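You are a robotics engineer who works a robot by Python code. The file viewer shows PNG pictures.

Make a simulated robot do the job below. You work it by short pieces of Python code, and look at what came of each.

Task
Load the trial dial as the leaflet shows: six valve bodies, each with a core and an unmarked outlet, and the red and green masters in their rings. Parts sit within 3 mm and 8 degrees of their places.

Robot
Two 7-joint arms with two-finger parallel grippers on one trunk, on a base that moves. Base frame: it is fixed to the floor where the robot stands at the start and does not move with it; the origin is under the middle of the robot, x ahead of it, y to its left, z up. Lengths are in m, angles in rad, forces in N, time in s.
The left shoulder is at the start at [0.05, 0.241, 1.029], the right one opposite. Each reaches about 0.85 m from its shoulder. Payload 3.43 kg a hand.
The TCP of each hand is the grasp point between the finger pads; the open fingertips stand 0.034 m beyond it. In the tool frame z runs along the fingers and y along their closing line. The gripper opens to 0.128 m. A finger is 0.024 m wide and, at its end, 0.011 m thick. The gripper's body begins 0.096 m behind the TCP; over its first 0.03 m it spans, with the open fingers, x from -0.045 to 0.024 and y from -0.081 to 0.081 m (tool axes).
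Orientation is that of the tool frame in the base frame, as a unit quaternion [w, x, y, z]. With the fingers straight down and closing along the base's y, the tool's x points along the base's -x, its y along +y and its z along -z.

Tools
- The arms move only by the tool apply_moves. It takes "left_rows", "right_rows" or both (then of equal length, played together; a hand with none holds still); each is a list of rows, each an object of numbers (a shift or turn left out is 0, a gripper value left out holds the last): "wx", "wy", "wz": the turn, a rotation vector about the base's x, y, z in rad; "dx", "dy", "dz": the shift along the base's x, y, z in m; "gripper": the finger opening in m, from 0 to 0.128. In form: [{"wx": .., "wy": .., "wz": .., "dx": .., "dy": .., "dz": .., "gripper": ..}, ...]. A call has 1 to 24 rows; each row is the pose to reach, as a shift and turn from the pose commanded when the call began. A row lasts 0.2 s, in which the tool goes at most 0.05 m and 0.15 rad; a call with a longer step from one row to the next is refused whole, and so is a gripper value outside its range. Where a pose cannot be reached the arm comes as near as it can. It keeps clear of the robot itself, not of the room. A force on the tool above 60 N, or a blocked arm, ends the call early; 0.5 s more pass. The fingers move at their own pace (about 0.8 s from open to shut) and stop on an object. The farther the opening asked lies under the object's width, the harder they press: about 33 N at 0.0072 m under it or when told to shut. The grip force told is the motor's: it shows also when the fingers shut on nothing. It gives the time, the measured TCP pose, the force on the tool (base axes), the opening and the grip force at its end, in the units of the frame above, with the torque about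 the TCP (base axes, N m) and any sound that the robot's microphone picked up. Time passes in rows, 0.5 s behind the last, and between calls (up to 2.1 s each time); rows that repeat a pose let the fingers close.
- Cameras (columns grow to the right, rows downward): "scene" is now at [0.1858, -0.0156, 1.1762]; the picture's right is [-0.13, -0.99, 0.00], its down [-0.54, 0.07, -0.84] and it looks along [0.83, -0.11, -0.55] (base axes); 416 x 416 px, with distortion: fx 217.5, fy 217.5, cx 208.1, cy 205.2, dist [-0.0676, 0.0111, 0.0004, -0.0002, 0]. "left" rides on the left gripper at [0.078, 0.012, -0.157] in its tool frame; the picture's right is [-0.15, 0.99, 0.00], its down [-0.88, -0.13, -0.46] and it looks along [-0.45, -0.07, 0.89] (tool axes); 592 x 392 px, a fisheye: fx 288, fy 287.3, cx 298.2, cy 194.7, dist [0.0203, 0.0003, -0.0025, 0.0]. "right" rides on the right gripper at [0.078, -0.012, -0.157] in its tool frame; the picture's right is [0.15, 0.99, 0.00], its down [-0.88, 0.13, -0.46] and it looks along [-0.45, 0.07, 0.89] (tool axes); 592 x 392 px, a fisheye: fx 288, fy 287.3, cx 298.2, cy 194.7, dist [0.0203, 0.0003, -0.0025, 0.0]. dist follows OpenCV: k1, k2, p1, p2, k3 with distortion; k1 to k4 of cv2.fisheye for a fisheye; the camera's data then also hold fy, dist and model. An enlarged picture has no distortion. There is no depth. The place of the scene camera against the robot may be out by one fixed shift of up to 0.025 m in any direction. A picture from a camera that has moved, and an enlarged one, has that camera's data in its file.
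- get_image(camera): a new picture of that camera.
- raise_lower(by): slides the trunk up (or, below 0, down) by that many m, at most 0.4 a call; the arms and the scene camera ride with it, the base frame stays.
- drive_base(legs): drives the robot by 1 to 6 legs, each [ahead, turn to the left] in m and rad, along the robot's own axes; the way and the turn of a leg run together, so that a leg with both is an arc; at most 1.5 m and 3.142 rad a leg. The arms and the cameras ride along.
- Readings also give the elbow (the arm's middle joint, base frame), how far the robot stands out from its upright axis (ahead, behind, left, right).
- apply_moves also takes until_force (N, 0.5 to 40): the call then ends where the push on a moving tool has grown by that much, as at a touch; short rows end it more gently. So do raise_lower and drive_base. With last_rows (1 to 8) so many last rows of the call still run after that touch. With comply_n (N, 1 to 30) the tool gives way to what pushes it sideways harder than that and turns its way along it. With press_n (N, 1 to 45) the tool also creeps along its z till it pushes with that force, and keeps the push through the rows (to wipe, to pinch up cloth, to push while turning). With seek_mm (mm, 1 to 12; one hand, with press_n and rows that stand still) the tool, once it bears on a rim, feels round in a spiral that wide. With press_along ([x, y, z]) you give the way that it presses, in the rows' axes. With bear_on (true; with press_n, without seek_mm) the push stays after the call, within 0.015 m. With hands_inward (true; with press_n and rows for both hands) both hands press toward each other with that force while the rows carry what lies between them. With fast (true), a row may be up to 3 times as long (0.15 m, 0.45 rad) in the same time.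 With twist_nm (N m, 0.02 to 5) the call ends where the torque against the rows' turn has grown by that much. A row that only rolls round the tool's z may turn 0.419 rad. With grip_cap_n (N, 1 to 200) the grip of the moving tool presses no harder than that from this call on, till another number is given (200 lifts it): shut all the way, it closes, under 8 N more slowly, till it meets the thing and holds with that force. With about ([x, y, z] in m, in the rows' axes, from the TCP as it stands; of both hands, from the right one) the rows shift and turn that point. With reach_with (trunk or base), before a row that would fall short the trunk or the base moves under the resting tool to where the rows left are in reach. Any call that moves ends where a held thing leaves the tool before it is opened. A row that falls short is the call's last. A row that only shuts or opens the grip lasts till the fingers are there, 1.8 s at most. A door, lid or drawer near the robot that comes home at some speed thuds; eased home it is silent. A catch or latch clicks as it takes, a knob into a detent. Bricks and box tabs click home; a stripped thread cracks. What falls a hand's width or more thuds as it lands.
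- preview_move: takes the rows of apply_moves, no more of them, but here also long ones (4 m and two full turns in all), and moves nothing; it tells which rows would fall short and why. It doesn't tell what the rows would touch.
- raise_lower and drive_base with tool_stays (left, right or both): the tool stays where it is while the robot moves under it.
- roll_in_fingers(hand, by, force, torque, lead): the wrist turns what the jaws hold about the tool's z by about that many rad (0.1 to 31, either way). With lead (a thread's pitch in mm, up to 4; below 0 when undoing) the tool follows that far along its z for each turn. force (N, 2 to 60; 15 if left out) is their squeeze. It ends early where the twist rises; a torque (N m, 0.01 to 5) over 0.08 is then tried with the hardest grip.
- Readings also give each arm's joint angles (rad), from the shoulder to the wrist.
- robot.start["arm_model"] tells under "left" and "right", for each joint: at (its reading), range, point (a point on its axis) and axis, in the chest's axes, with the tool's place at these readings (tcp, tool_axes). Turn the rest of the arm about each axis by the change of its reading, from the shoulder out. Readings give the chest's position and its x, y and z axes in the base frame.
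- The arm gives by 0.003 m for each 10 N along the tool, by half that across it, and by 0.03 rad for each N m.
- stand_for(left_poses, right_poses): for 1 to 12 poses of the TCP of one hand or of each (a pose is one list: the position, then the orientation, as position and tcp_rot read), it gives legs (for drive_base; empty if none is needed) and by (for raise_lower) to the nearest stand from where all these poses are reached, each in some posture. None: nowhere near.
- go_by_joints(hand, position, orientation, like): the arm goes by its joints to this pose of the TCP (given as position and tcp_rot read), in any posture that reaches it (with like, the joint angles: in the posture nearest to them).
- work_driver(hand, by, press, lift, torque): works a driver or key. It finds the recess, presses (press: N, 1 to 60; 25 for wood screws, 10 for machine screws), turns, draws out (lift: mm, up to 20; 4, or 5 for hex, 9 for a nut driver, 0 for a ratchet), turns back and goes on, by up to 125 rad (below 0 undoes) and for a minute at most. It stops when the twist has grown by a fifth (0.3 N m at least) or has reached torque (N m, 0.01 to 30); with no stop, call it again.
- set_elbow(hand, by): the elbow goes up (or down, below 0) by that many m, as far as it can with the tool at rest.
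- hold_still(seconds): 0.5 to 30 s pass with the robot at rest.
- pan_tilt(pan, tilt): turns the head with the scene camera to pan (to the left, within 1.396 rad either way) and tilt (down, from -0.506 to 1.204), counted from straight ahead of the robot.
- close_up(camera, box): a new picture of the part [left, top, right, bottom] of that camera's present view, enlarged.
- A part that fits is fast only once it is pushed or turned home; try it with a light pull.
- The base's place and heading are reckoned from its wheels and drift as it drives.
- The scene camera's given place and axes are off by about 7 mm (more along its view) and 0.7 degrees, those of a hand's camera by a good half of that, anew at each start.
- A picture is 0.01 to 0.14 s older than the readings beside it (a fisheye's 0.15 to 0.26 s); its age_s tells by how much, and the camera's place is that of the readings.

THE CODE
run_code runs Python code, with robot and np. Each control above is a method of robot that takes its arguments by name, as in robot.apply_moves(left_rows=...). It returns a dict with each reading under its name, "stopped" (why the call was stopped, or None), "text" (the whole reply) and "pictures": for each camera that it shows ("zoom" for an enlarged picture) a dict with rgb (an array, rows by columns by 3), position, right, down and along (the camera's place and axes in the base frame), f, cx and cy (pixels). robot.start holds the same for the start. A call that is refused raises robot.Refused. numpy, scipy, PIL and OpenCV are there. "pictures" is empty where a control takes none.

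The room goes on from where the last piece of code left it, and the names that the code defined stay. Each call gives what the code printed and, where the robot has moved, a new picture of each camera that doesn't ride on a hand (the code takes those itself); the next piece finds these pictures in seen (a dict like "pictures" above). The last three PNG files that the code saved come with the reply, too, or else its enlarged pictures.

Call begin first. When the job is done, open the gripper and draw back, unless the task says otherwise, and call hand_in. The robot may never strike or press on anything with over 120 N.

Request:
begin()

```text
The code runs in /workdir/runs/start0.
time: 0.0
left_position: [0.4242, 0.1205, 1.1896]
left_tcp_rot: [0.0, -0.001, 1.0, 0.0]
left_contact_force: [-0.1, 0.1, 0.1]
left_torque: [0.01, 0.01, 0.01]
left_finger_gap: 0.1279
left_gripper_force: 0.1
left_joint angles: [2.576, 0.218, -1.986, 0.969, 2.47, -2.011, 0.749]
left_elbow: [0.2202, 0.2898, 1.2866]
right_position: [0.3264, -0.1804, 1.118]
right_tcp_rot: [-0.001, 0.0, 1.0, -0.001]
right_contact_force: [-0.3, -0.1, -0.1]
right_torque: [-0.03, 0.0, 0.03]
right_finger_gap: 0.1279
right_gripper_force: 0.0
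right_joint angles: [2.4, 0.693, -1.518, 1.705, -0.801, 2.011, -1.932]
right_elbow: [0.2203, -0.424, 1.2161]
trunk travel left (down, up): [-0.2, 0.201]
robot x, y, heading: [0.0002, 0.001, -0.002]
stands out: [0.472, 0.28, 0.364, 0.486]
chest position: [-0.0, 0.0022, 1.0283]
chest axes: [[1.0, 0.0, 0.0], [0.0, 1.0, 0.0], [0.0, 0.0, 1.0]]
head pan, tilt: [-0.133, 0.578]
at 0 s; pictures: scene
```

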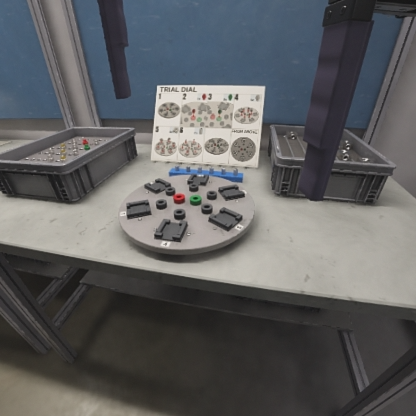

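```python
from PIL import Image
import numpy as np
print(robot.start.keys())
print(robot.start['arm_model'])
r=robot.close_up(camera='scene',box=[145,78,270,170])
z=r['pictures']['zoom']; print(z['rgb'].shape, {k:v for k,v in z.items() if k!='rgb'})
Image.fromarray(z['rgb']).save('leaf.png')
r=robot.get_image(camera='left'); Image.fromarray(r['pictures']['left']['rgb']).save('l.png')
print({k:v for k,v in r['pictures']['left'].items() if k!='rgb'})
r=robot.get_image(camera='right'); Image.fromarray(r['pictures']['right']['rgb']).save('r.png')
```

```text
dict_keys(['stopped', 'text', 'time', 'left_position', 'left_tcp_rot', 'left_contact_force', 'left_torque', 'left_finger_gap', 'left_gripper_force', 'left_joint angles', 'left_elbow', 'right_position', 'right_tcp_rot', 'right_contact_force', 'right_torque', 'right_finger_gap', 'right_gripper_force', 'right_joint angles', 'right_elbow', 'trunk travel left (down, up)', 'robot x, y, heading', 'stands out', 'chest position', 'chest axes', 'head pan, tilt', 'pictures', 'arm_model'])
{'left': {'at': [2.57663, 0.21764, -1.98671, 0.96953, 2.47016, -2.0101, 0.74822], 'range': [[-1.15192, 2.96706], [-0.40143, 2.56563], [-2.56563, 2.56563], [0.03491, 2.51327], [-2.86234, 2.86234], [-2.00713, 2.00713], [-3.00197, 3.00197]], 'point': [[0.05, 0.1767, 0.0], [0.05, 0.2411, 0.0], [0.0986, 0.2612, 0.0767], [0.221, 0.2902, 0.2546], [0.2884, 0.2449, 0.3097], [0.4239, 0.1196, 0.3965], [0.4239, 0.1196, 0.3415]], 'axis': [[0.0, -1.0, 0.0], [-0.8446, 0.0, 0.5354], [-0.5228, -0.2159, -0.8246], [0.7258, 0.3945, -0.5635], [-0.6644, 0.6143, -0.4257], [-0.6791, -0.734, 0.0007], [0.0001, 0.0009, 1.0]], 'slides': [False, False, False, False, False, False, False], 'tcp': [0.4239, 0.1194, 0.1605], 'tool_axes': [[-1.0, -0.0015, 0.0001], [-0.0015, 1.0, -0.0009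], [-0.0001, -0.0009, -1.0]]}, 'right': {'at': [2.40018, 0.69255, -1.51879, 1.70431, -0.80093, 2.00992, -1.93156], 'range': [[-1.15192, 2.96706], [-0.40143, 2.56563], [-2.56563, 2.56563], [0.03491, 2.51327], [-2.86234, 2.86234], [-2.00713, 2.00713], [-3.00197, 3.00197]], 'point': [[0.05, -0.1768, 0.0], [0.05, -0.2412, 0.0], [0.0983, -0.3005, 0.0528], [0.219, -0.4237, 0.1861], [0.261, -0.353, 0.2395], [0.3262, -0.1803, 0.3263], [0.3262, -0.1803, 0.2713]], 'axis': [[0.0, -1.0, 0.0], [0.7375, 0.0, -0.6753], [0.5197, -0.6385, 0.5676], [-0.759, -0.04, 0.6499], [0.3195, 0.8468, 0.4253], [-0.9356, 0.353, 0.0001], [0.0, 0.0002, -1.0]], 'slides': [False, False, False, False, False, False, False], 'tcp': [0.3262, -0.1803, 0.0903], 'tool_axes': [[-1.0, 0.0001, 0.0], [0.0001, 1.0, 0.0002], [0.0, 0.0002, -1.0]]}}
(416, 416, 3) {'position': array([ 0.1858, -0.0156,  1.1762]), 'right': array([-0.133 , -0.9911,  0.    ]), 'down': array([-0.5408,  0.0726, -0.838 ]), 'along': array([ 0.8305, -0.1115, -0.5457]), 'f': 703.2, 'cx': 209.8, 'cy': 476.8, 'age_s': 0.027}
{'position': array([0.3453, 0.1314, 1.3468]), 'right': array([ 1.455e-01,  9.893e-01, -2.000e-04]), 'down': array([ 0.8806, -0.1294,  0.4558]), 'along': array([ 0.451 , -0.0665, -0.89  ]), 'f': 288.0, 'cx': 298.2, 'cy': 194.7, 'fy': 287.3, 'dist': array([ 0.0203,  0.0003, -0.0025,  0.    ]), 'model': 'fisheye', 'age_s': 0.192}
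at 0 s; pictures: leaf.png, l.png, r.png
```

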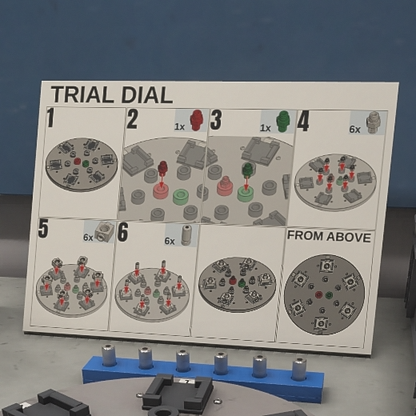

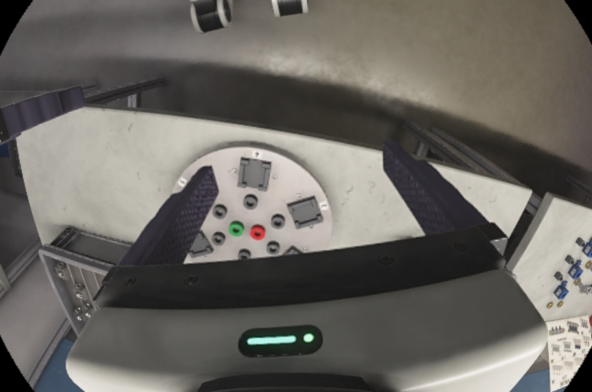

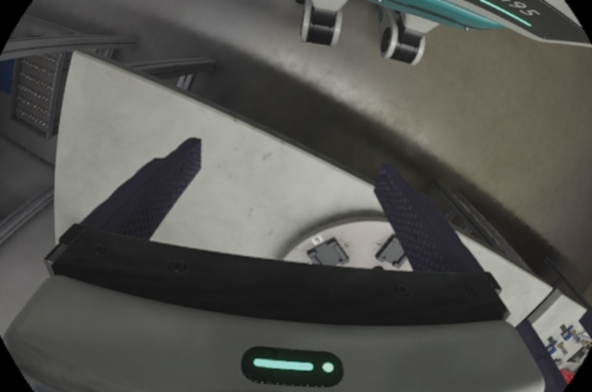

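```python
def zoom(cam,box,name=None,up=2):
    r=robot.close_up(camera=cam,box=[int(b) for b in box]); z=r['pictures']['zoom']
    if name:
        im=Image.fromarray(z['rgb']); im=im.resize((int(im.width*up),int(im.height*up)),Image.LANCZOS); im.save(name)
    return z
z=zoom('scene',[152,92,212,132],'a.png')
z=zoom('scene',[206,92,266,132],'b.png')
z=zoom('scene',[150,124,210,164],'c.png')
```

```text
at 0 s; pictures: a.png, b.png, c.png
```

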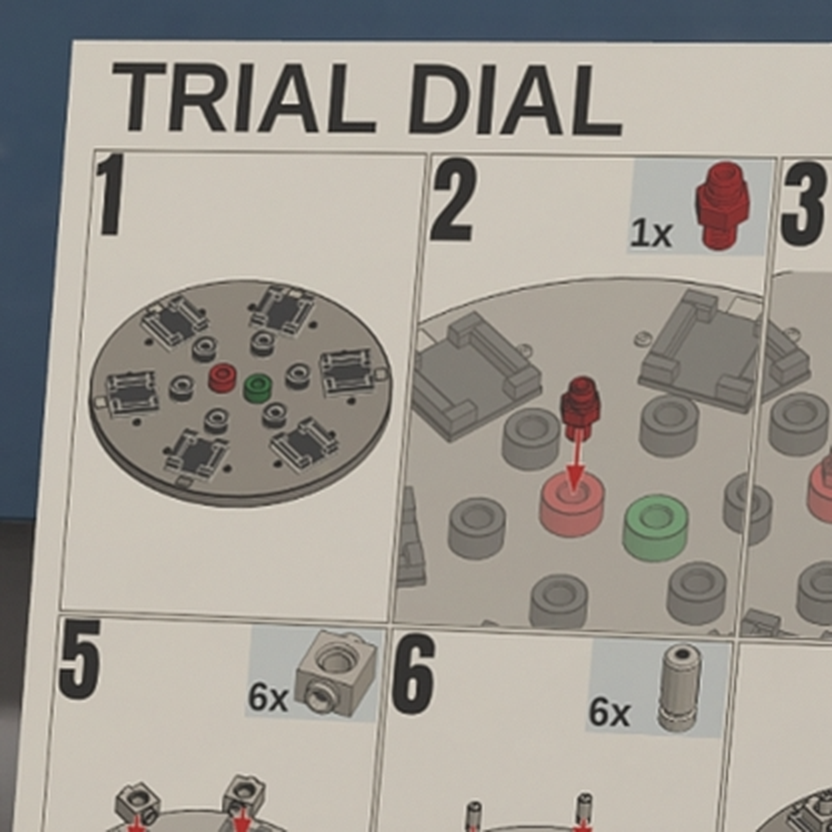

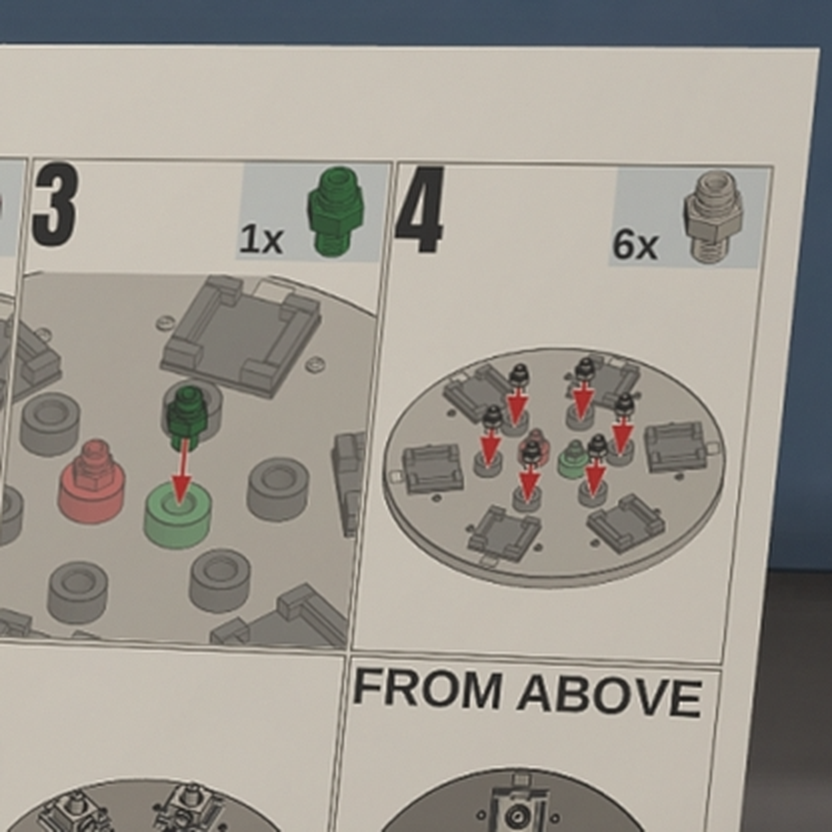

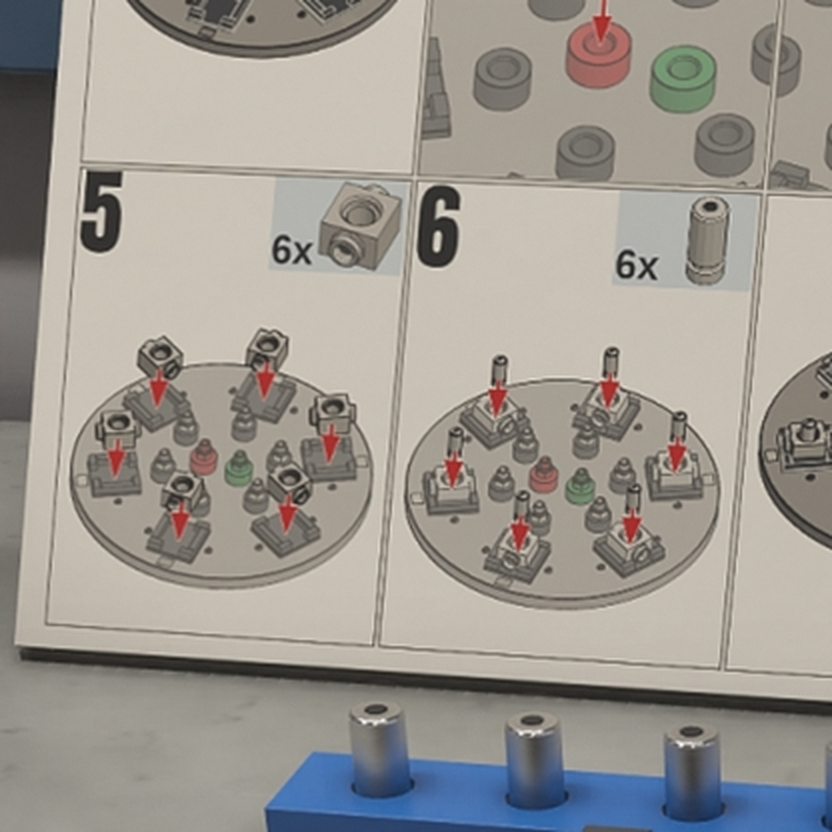

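```python
z=zoom('scene',[202,124,262,168],'a.png')
z=zoom('scene',[0,110,140,210],'b.png')
z=zoom('scene',[260,110,400,210],'c.png')
```

```text
at 0 s; pictures: a.png, b.png, c.png
```

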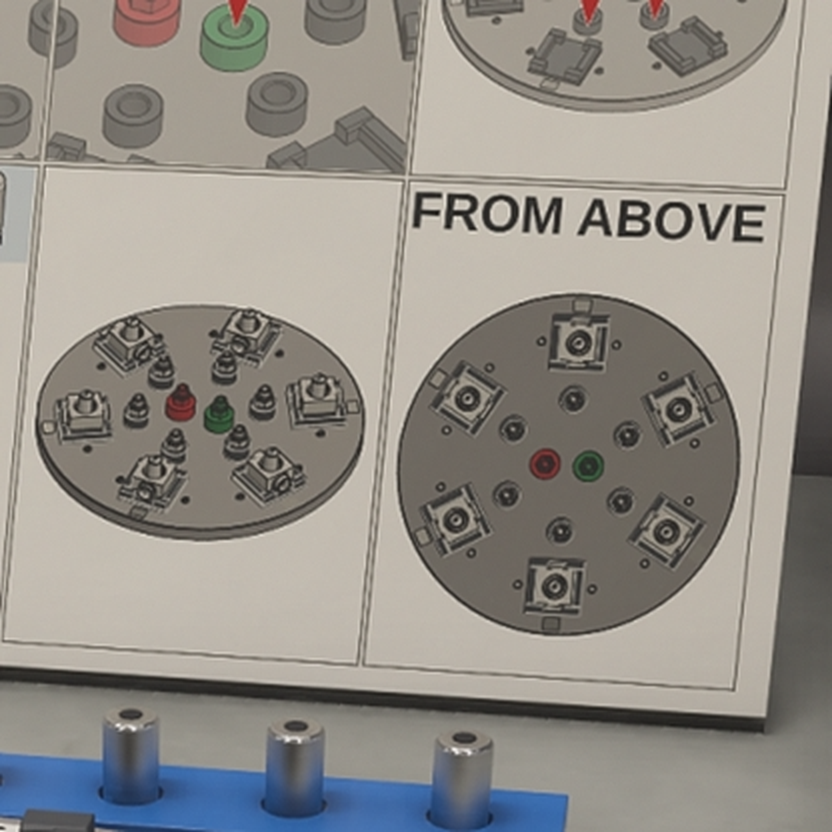

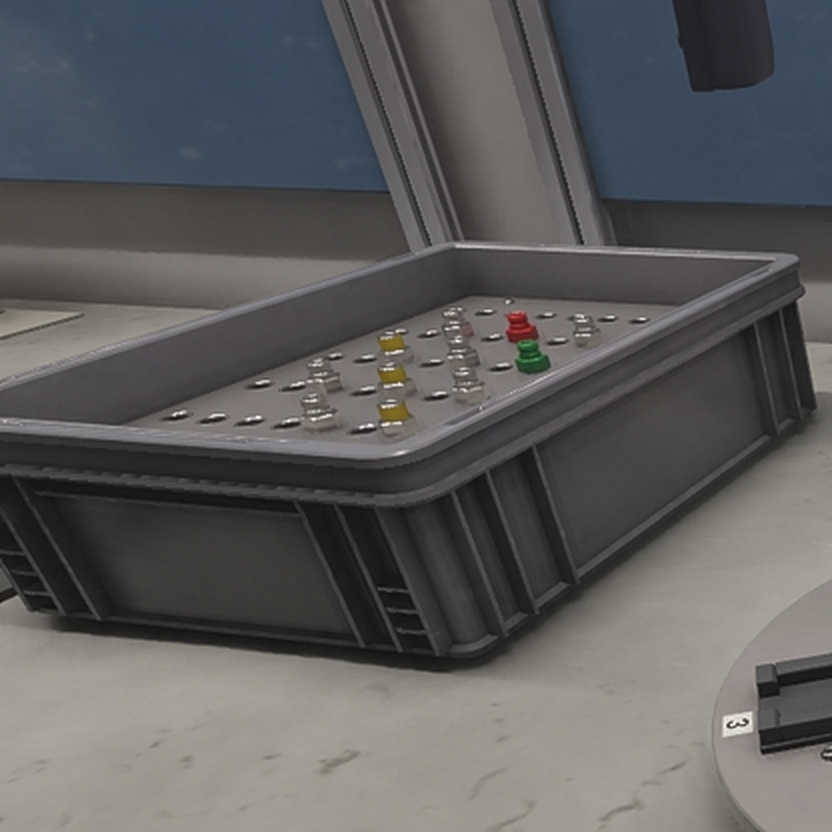

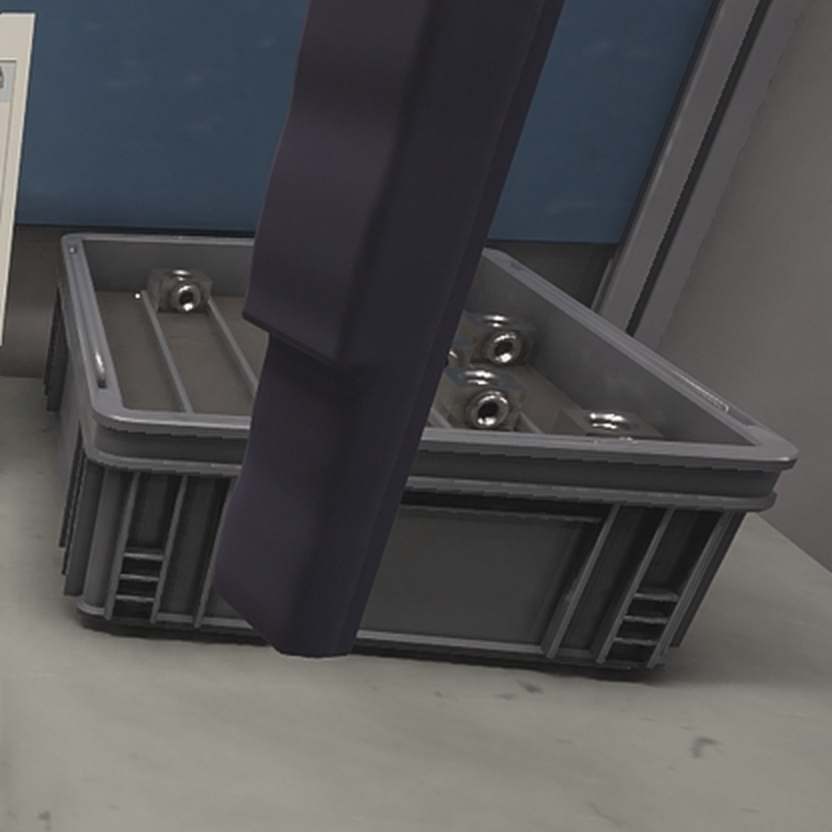

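```python
import cv2
from scipy.spatial.transform import Rotation as Rot
np.set_printoptions(precision=4,suppress=True,linewidth=160)
def camR(p): 
    R=np.array([p['right'],p['down'],p['along']],float).T
    u,s,vt=np.linalg.svd(R); return u@vt
def camK(p): return np.array([[p['f'],0,p['cx']],[0,p.get('fy',p['f']),p['cy']],[0,0,1.]])
def rays_cam(p,uv):
    uv=np.asarray(uv,float).reshape(-1,1,2)
    if p.get('model')=='fisheye': n=cv2.fisheye.undistortPoints(uv,camK(p),np.asarray(p['dist'],float).reshape(4,1))
    elif 'dist' in p: n=cv2.undistortPointsIter(uv,camK(p),np.asarray(p['dist'],float),None,None,(3,50,1e-9))
    else: n=cv2.undistortPoints(uv,camK(p),None)
    n=n.reshape(-1,2); d=np.c_[n,np.ones(len(n))]
    return d/np.linalg.norm(d,axis=1,keepdims=True)
def rays(p,uv): return rays_cam(p,uv)@camR(p).T
def onz(p,uv,z):
    d=rays(p,uv); o=np.asarray(p['position']); t=(z-o[2])/d[:,2]
    return o+d*t[:,None]
def proj(p,X):
    X=np.asarray(X,float).reshape(-1,3); c=(X-p['position'])@camR(p)
    if p.get('model')=='fisheye':
        uv,_=cv2.fisheye.projectPoints(c.reshape(-1,1,3),np.zeros(3),np.zeros(3),camK(p),np.asarray(p['dist'],float).reshape(4,1))
    else: uv,_=cv2.projectPoints(c,np.zeros(3),np.zeros(3),camK(p),np.asarray(p['dist'],float) if 'dist' in p else None)
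    return uv.reshape(-1,2)
def tri(obs):
    A=np.zeros((3,3));b=np.zeros(3);L=[]
    for p,uv in obs:
        d=rays(p,uv)[0];o=np.asarray(p['position']);M=np.eye(3)-np.outer(d,d);A+=M;b+=M@o;L.append((M,o))
    X=np.linalg.solve(A,b); return X,[np.linalg.norm(M@(X-o)) for M,o in L]
def img(cam,name=None,up=1):
    r=robot.get_image(camera=cam); p=r['pictures'][cam]
    if name:
        im=Image.fromarray(p['rgb']); 
        if up!=1: im=im.resize((int(im.width*up),int(im.height*up)),Image.LANCZOS)
        im.save(name)
    return p
S0=img('scene','s.png',2.5); L0=img('left')
print({k:v for k,v in S0.items() if k!='rgb'})
print(tri([(S0,(179,197)),(L0,(258,232))]),tri([(S0,(195.5,199)),(L0,(236,229))]))
z=zoom('scene',[115,155,260,260],'a.png')
```

```text
{'position': array([ 0.1858, -0.0156,  1.1762]), 'right': array([-0.133 , -0.9911,  0.    ]), 'down': array([-0.5408,  0.0726, -0.838 ]), 'along': array([ 0.8305, -0.1115, -0.5457]), 'f': 217.5, 'cx': 208.1, 'cy': 205.2, 'fy': 217.5, 'dist': array([-0.0676,  0.0111,  0.0004, -0.0002,  0.    ]), 'model': 'radial', 'age_s': 0.027}
(array([0.644 , 0.0023, 0.8999]), [np.float64(0.009146132693103957), np.float64(0.009146132693103975)]) (array([ 0.6317, -0.038 ,  0.8989]), [np.float64(0.008113236288028345), np.float64(0.008113236288028418)])
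at 0 s; pictures: s.png, a.png
```

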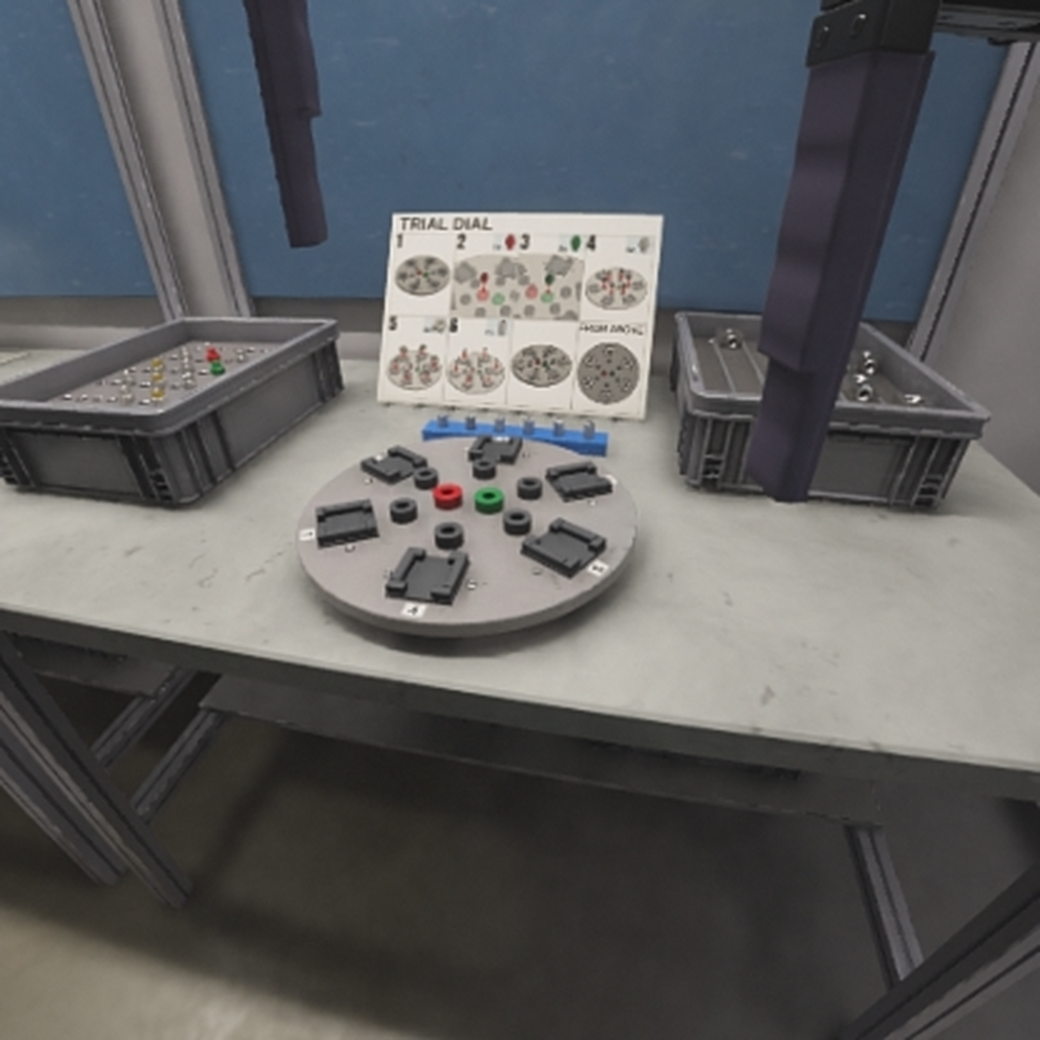

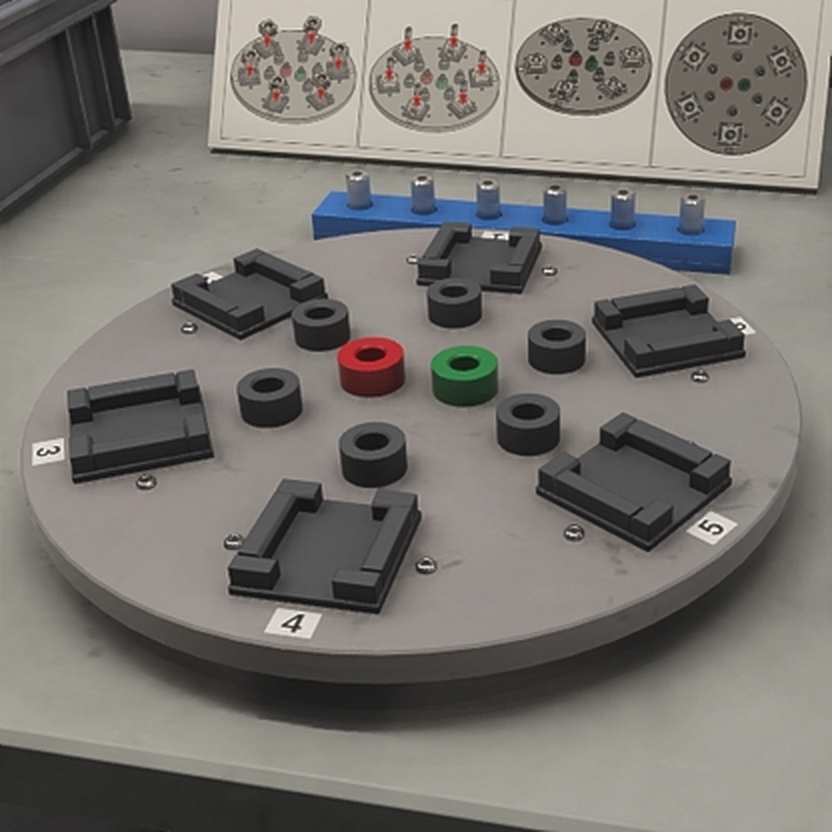

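```python
k=1/2.5
for n,uv,z in [('table edge L',(0,607),.85),('table edge R',(1040,770),.85),('leaf BL',(377,402),.85),('leaf BR',(645,418),.85),
 ('blue L',(424,428),.87),('blue R',(607,438),.87),('binL corner near R',(190,503),.85),('binL far R',(342,392),.85),('binR near L',(688,487),.85),('binR near R',(935,507),.85),
 ('red master',(213,355),.9),('green',(217,368),.9),('body',(730,340),.9),('body',(912,400),.9),('dial near',(430,625),.885),('dial L',(298,535),.885),('dial R',(637,510),.885)]:
    print(n,onz(S0,np.array(uv)*k,z))
print(robot.start['text'])
import inspect
print([m for m in dir(robot) if not m.startswith('_')])
```

```text
table edge L [[0.5901 0.4086 0.85  ]]
table edge R [[ 0.3267 -0.3829  0.85  ]]
leaf BL [[1.0397 0.1038 0.85  ]]
leaf BR [[ 0.9185 -0.3046  0.85  ]]
blue L [[0.8801 0.0238 0.87  ]]
blue R [[ 0.8158 -0.2152  0.87  ]]
binL corner near R [[0.7545 0.2948 0.85  ]]
binL far R [[1.0957 0.1676 0.85  ]]
binR near L [[ 0.7121 -0.2886  0.85  ]]
binR near R [[ 0.631  -0.5627  0.85  ]]
red master [[1.1859 0.398  0.9   ]]
green [[1.1069 0.3649 0.9   ]]
body [[ 1.1458 -0.5432  0.9   ]]
body [[ 0.8282 -0.6741  0.9   ]]
dial near [[0.4858 0.0122 0.885 ]]
dial L [[0.6194 0.1356 0.885 ]]
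dial R [[ 0.619  -0.1907  0.885 ]]
time: 0.0
left_position: [0.4242, 0.1205, 1.1896]
left_tcp_rot: [0.0, -0.001, 1.0, 0.0]
left_contact_force: [-0.1, 0.1, 0.1]
left_torque: [0.01, 0.01, 0.01]
left_finger_gap: 0.1279
left_gripper_force: 0.1
left_joint angles: [2.576, 0.218, -1.986, 0.969, 2.47, -2.011, 0.749]
left_elbow: [0.2202, 0.2898, 1.2866]
right_position: [0.3264, -0.1804, 1.118]
right_tcp_rot: [-0.001, 0.0, 1.0, -0.001]
right_contact_force: [-0.3, -0.1, -0.1]
right_torque: [-0.03, 0.0, 0.03]
right_finger_gap: 0.1279
right_gripper_force: 0.0
right_joint angles: [2.4, 0.693, -1.518, 1.705, -0.801, 2.011, -1.932]
right_elbow: [0.2203, -0.424, 1.2161]
trunk travel left (down, up): [-0.2, 0.201]
robot x, y, heading: [0.0002, 0.001, -0.002]
stands out: [0.472, 0.28, 0.364, 0.486]
chest position: [-0.0, 0.0022, 1.0283]
chest axes: [[1.0, 0.0, 0.0], [0.0, 1.0, 0.0], [0.0, 0.0, 1.0]]
head pan, tilt: [-0.133, 0.578]
['Refused', 'start']
at 0 s; pictures: none, as the robot has not moved
```

```python
ims=[]
SV=[]
for pan,tilt in [(0,1.2),(0.7,0.7),(-0.8,0.7),(1.39,0.9),(-1.39,0.9),(-0.3,0.0)]:
    r=robot.pan_tilt(pan=pan,tilt=tilt); p=img('scene'); SV.append(p); ims.append(p['rgb'])
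M=np.vstack([np.hstack(ims[:3]),np.hstack(ims[3:])]); Image.fromarray(M).resize((1872,1248),Image.LANCZOS).save('m.png')
r=robot.pan_tilt(pan=-0.133,tilt=0.578)
print(r['text'])
```

```text
time: 13.3
left_position: [0.4241, 0.1205, 1.1896]
left_tcp_rot: [0.0, -0.001, 1.0, -0.001]
left_contact_force: [-0.2, 0.3, -0.3]
left_torque: [0.04, 0.03, 0.01]
left_finger_gap: 0.1279
left_gripper_force: 0.0
left_joint angles: [2.576, 0.218, -1.986, 0.969, 2.47, -2.011, 0.749]
left_elbow: [0.2202, 0.2898, 1.2866]
right_position: [0.3264, -0.1804, 1.118]
right_tcp_rot: [-0.001, 0.0, 1.0, -0.001]
right_contact_force: [0.3, -0.1, 0.6]
right_torque: [0.02, 0.0, 0.01]
right_finger_gap: 0.1279
right_gripper_force: 0.0
right_joint angles: [2.4, 0.693, -1.518, 1.705, -0.801, 2.011, -1.932]
right_elbow: [0.2203, -0.424, 1.2161]
trunk travel left (down, up): [-0.2, 0.201]
robot x, y, heading: [0.0002, 0.001, -0.002]
stands out: [0.472, 0.28, 0.364, 0.486]
chest position: [-0.0, 0.0022, 1.0283]
chest axes: [[1.0, 0.0, 0.0], [0.0, 1.0, 0.0], [0.0, 0.0, 1.0]]
head pan, tilt: [-0.133, 0.578]
at 13 s; pictures: scene, m.png
```

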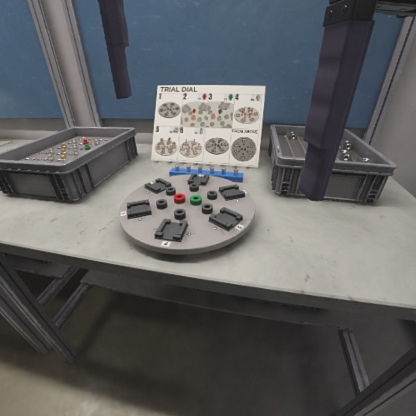

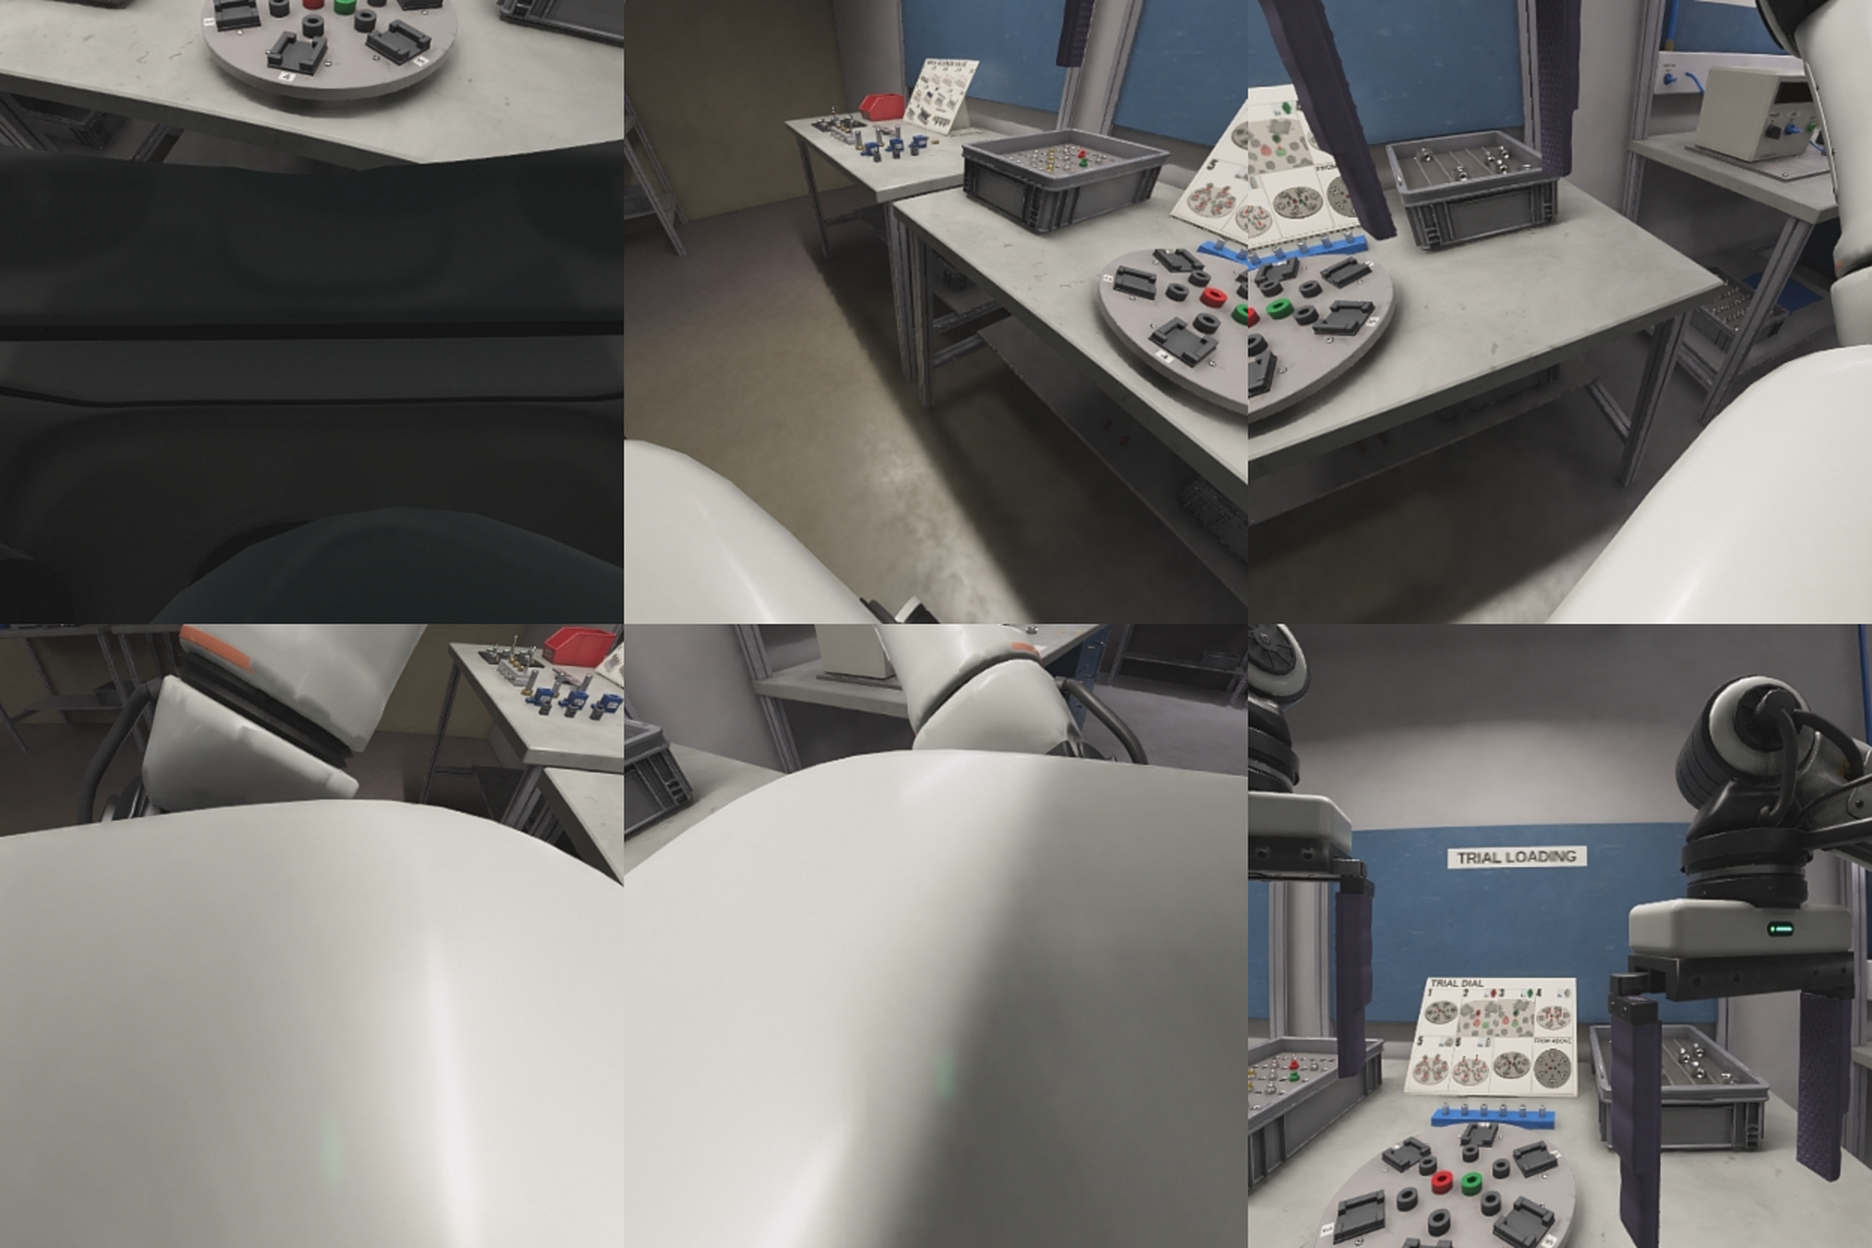

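```python
r=robot.raise_lower(by=0.18); print(r['text'])
S1=img('scene','s.png',2.5)
print({k:v for k,v in S1.items() if k!='rgb'})
L1=img('left','l.png',2); R1=img('right','r.png',2)
```

```text
time: 16.0
left_position: [0.4241, 0.1195, 1.3695]
left_tcp_rot: [-0.001, -0.001, 1.0, 0.0]
left_contact_force: [-0.4, 0.2, -0.4]
left_torque: [-0.02, 0.0, 0.0]
left_finger_gap: 0.1279
left_gripper_force: 0.0
left_joint angles: [2.576, 0.215, -1.988, 0.963, 2.471, -2.012, 0.745]
left_elbow: [0.2224, 0.289, 1.4617]
right_position: [0.3271, -0.1812, 1.2981]
right_tcp_rot: [-0.001, 0.0, 1.0, -0.001]
right_contact_force: [0.3, 0.3, -0.2]
right_torque: [0.02, -0.01, 0.01]
right_finger_gap: 0.1279
right_gripper_force: 0.0
right_joint angles: [2.4, 0.693, -1.518, 1.703, -0.801, 2.011, -1.932]
right_elbow: [0.221, -0.423, 1.3936]
trunk travel left (down, up): [-0.38, 0.021]
robot x, y, heading: [0.0002, 0.001, -0.002]
stands out: [0.473, 0.28, 0.363, 0.486]
chest position: [-0.0007, -0.0009, 1.2074]
chest axes: [[1.0, 0.0, -0.0003], [0.0, 1.0, 0.0], [0.0003, 0.0, 1.0]]
head pan, tilt: [-0.133, 0.578]
{'position': array([ 0.1861, -0.0155,  1.3548]), 'right': array([-0.1316, -0.9913,  0.    ]), 'down': array([-0.5417,  0.0719, -0.8375]), 'along': array([ 0.8302, -0.1102, -0.5465]), 'f': 217.5, 'cx': 208.1, 'cy': 205.2, 'fy': 217.5, 'dist': array([-0.0676,  0.0111,  0.0004, -0.0002,  0.    ]), 'model': 'radial', 'age_s': 0.018}
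at 16 s; pictures: scene, s.png, l.png, r.png
```

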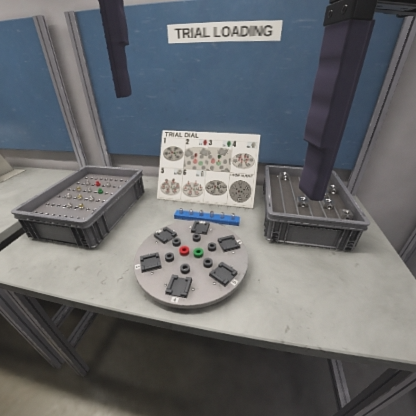

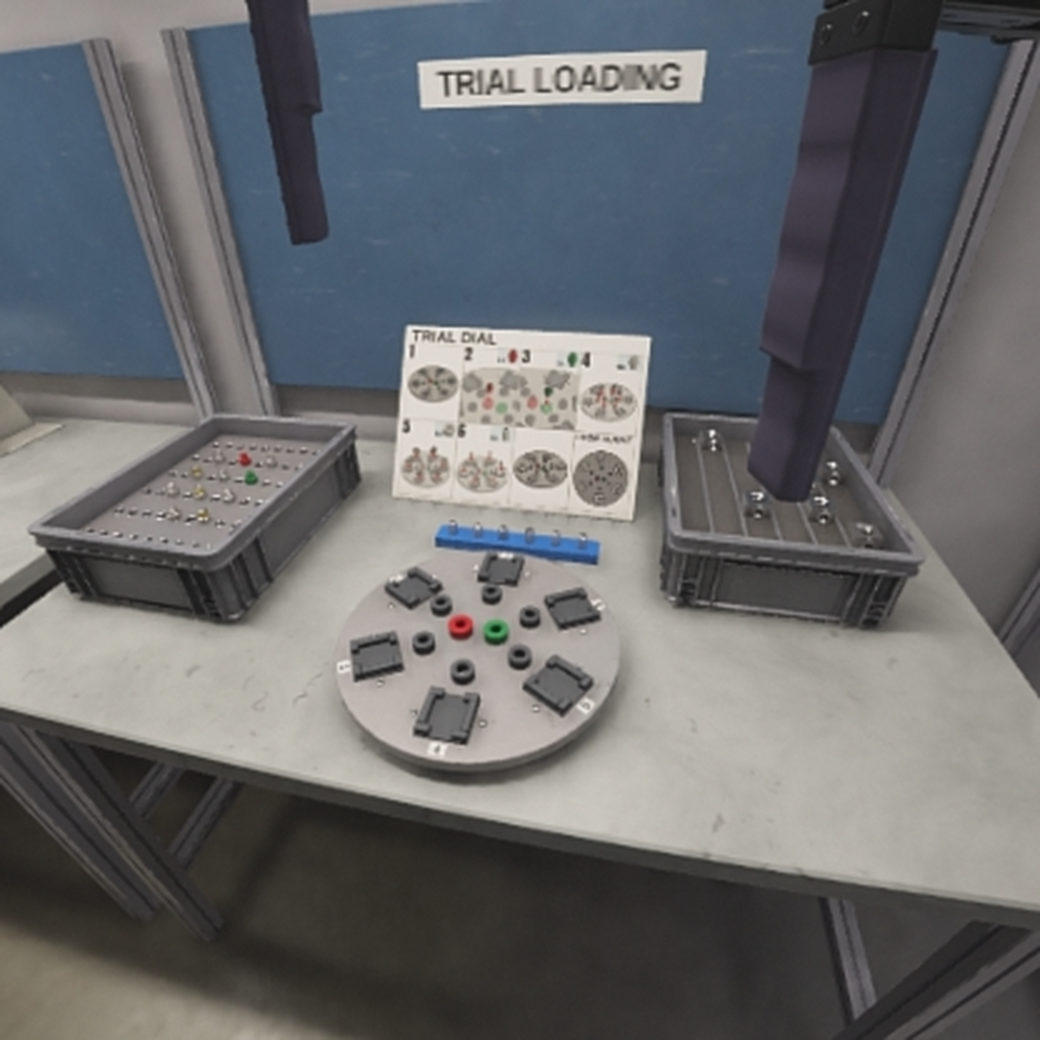

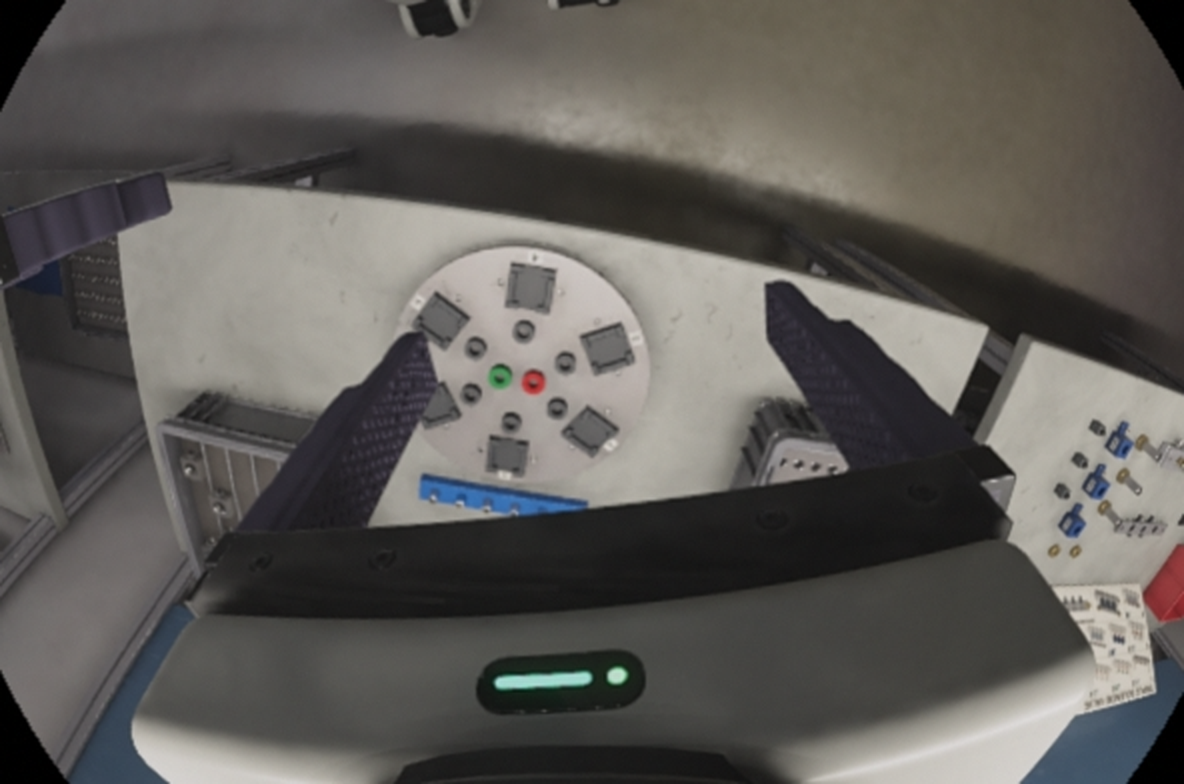

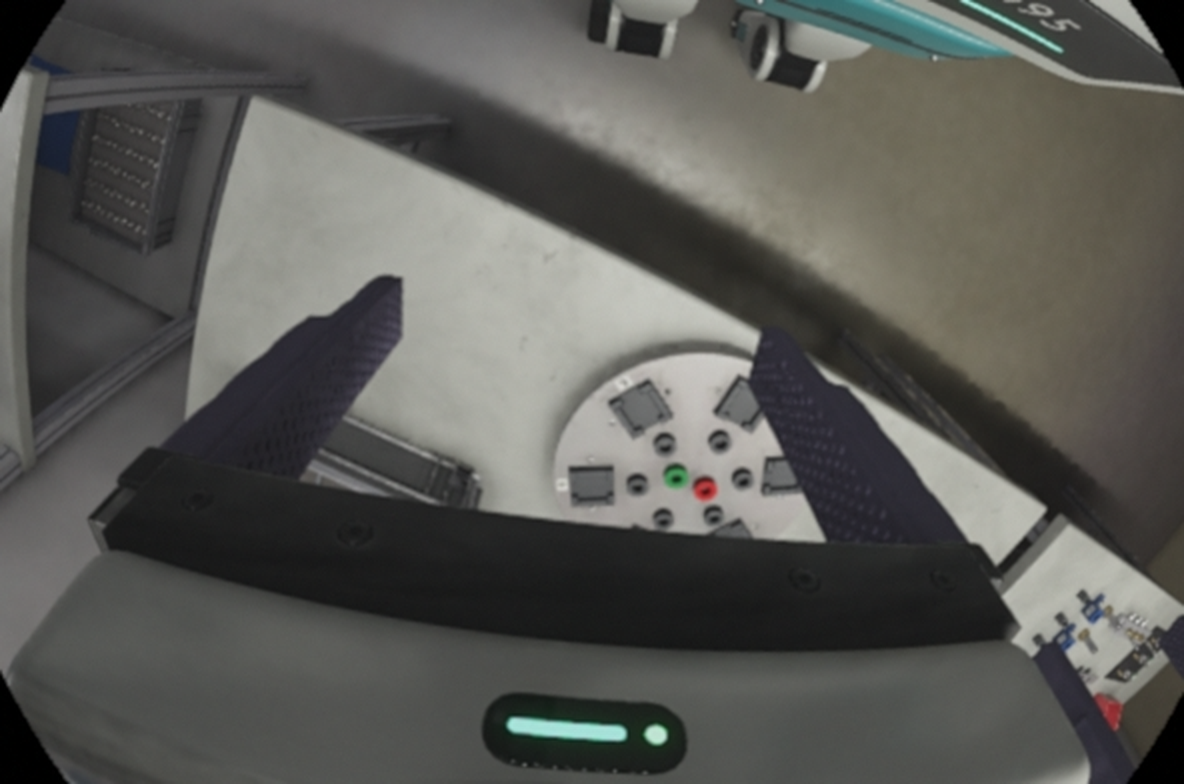

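```python
k=1/2.5
def T2(a,b): return tri([(S0,np.array(a)*k-0.3),(S1,np.array(b)*k-0.3)])
P={}
for n,a,b in [('redring',(447,491),(460,624)),('greenring',(489,496),(496,628)),('lab4',(413,609),(437,748)),('red master',(213,353),(244,458)),('green master',(217,367),(251,477)),
  ('body far L',(730,340),(711,440)),('body near R',(912,400),(867,531)),('core1',(443,417),(452,523)),('core6',(589,425),(583,536)),('leafBL',(377,402),(392,497)),('leafTL',(393,213),(407,325)),('leafTR',(663,215),(651,336)),
  ('binL rim far R',(337,321),(356,424)),('binR rim far L',(676,313),(665,413)),('binR rim near R',(990,413),(923,558)),('binR foot near R',(935,507),(878,626)),('yellow near',(158,392),(203,515))]:
    X,e=T2(a,b); P[n]=X; c,s=np.cos(-.32),np.sin(-.32); print(n,X,np.round(e[0],4),' table frame',np.round([c*X[0]+s*X[1],-s*X[0]+c*X[1]],3))
print(tri([(L0,(258,232)),(L1,(534/2,381/2)),(R1,(705/2,488/2))]))
z=zoom('scene',[30,160,130,240],'a.png'); z=zoom('scene',[260,150,370,240],'b.png')
```

```text
redring [ 0.6449 -0.0051  0.9072] 0.0004  table frame [0.614 0.198]
greenring [ 0.6381 -0.0457  0.9023] 0.0007  table frame [0.62  0.157]
lab4 [0.4965 0.0239 0.8937] 0.0008  table frame [0.464 0.179]
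red master [1.0407 0.3386 0.9442] 0.0006  table frame [0.881 0.649]
green master [0.9735 0.3098 0.9426] 0.0003  table frame [0.827 0.6  ]
body far L [ 1.0094 -0.4665  0.9405] 0.0001  table frame [ 1.105 -0.125]
body near R [ 0.6874 -0.5329  0.9606] 0.0031  table frame [ 0.82 -0.29]
core1 [ 0.8986 -0.0015  0.8779] 0.0004  table frame [0.853 0.281]
core6 [ 0.8261 -0.1924  0.8863] 0.001  table frame [0.845 0.077]
leafBL [1.0281 0.1031 0.8558] 0.0001  table frame [0.943 0.421]
leafTL [1.1753 0.0563 1.1166] 0.0013  table frame [1.098 0.423]
leafTR [ 1.0407 -0.3414  1.1193] 0.0008  table frame [1.095 0.003]
binL rim far R [1.0958 0.1565 0.9693] 0.0005  table frame [0.991 0.493]
binR rim far L [ 1.0702 -0.3962  0.9702] 0.002  table frame [ 1.141 -0.039]
binR rim near R [ 0.5994 -0.5373  0.9823] 0.0007  table frame [ 0.738 -0.321]
binR foot near R [ 0.6033 -0.527   0.8714] 0.0001  table frame [ 0.738 -0.31 ]
yellow near [0.8525 0.3385 0.9524] 0.0005  table frame [0.703 0.589]
(array([0.6512, 0.0066, 0.8835]), [np.float64(0.0009197848358452297), np.float64(0.0017915452729624585), np.float64(0.0026965954427329306)])
at 16 s; pictures: a.png, b.png
```

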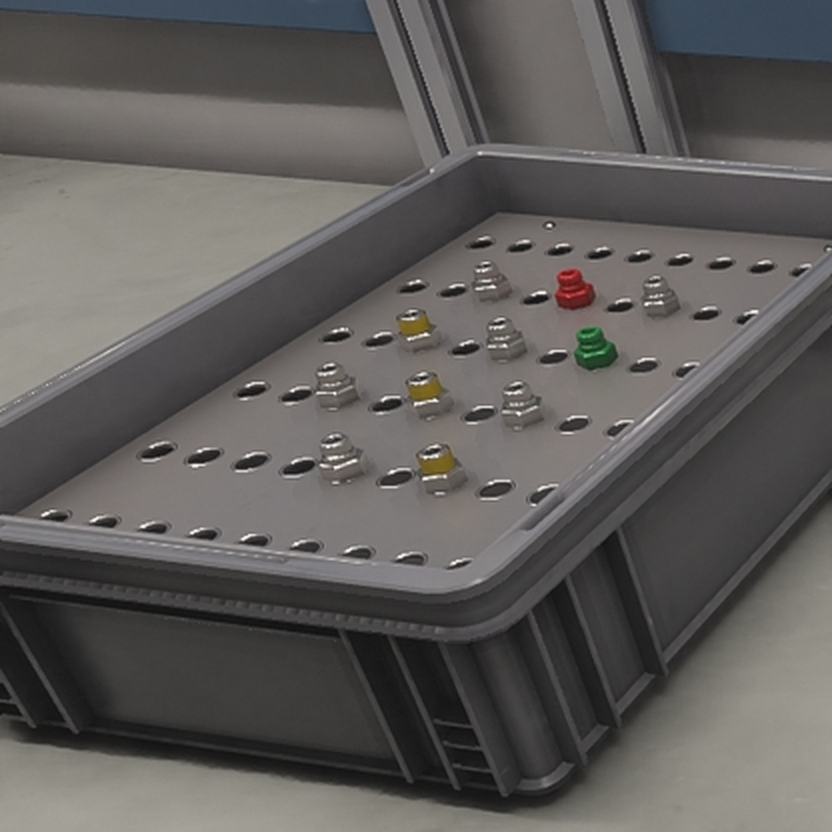

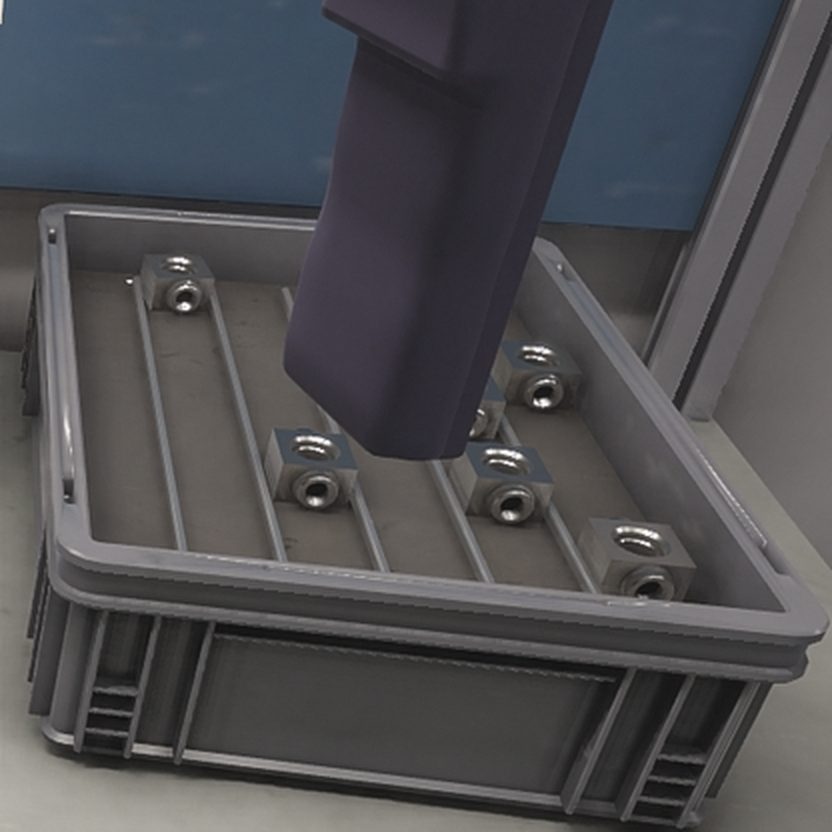

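```python
r=robot.get_image(camera='left'); print(r.keys()); print(r['text'])
def q2R(q): return Rot.from_quat([q[1],q[2],q[3],q[0]]).as_matrix()
def R2q(R): q=Rot.from_matrix(R).as_quat(); return [q[3],q[0],q[1],q[2]]
RD=np.array([[-1,0,0],[0,1,0],[0,0,-1.]])
def Rz(a): return Rot.from_rotvec([0,0,a]).as_matrix()
def Rdown(yaw,tilt=0,roll=0): return Rz(yaw)@Rot.from_rotvec([0,-tilt,0]).as_matrix()@Rot.from_rotvec([roll,0,0]).as_matrix()@RD
def pose(p,R): return [float(x) for x in list(p)+R2q(R)]
for n,h,z in [('red master','left',.96),('body far L','right',.96),('body near R','right',.97),('core1','left',.9),('redring','left',.92)]:
    p=P[n].copy(); p[2]=z
    r=robot.stand_for(**{h+'_poses':[pose(p,Rdown(-.32))]}); print(n,r['text'])
```

```text
dict_keys(['stopped', 'text', 'taken', 'pictures'])
taken
red master legs: [[0.0, 0.876], [0.5858, 0.0], [0.0, -1.923]]
by: 0.0
body far L legs: None
by: None
body near R legs: [[0.0, -0.321], [0.2372, 0.0], [0.0, 0.321]]
by: 0.0
core1 legs: [[0.0, 0.321], [0.2372, 0.0], [0.0, -1.368]]
by: 0.0
redring legs: [[0.0, -0.464], [0.1677, 0.0], [0.0, 0.464]]
by: 0.0
at 16 s; pictures: scene
```

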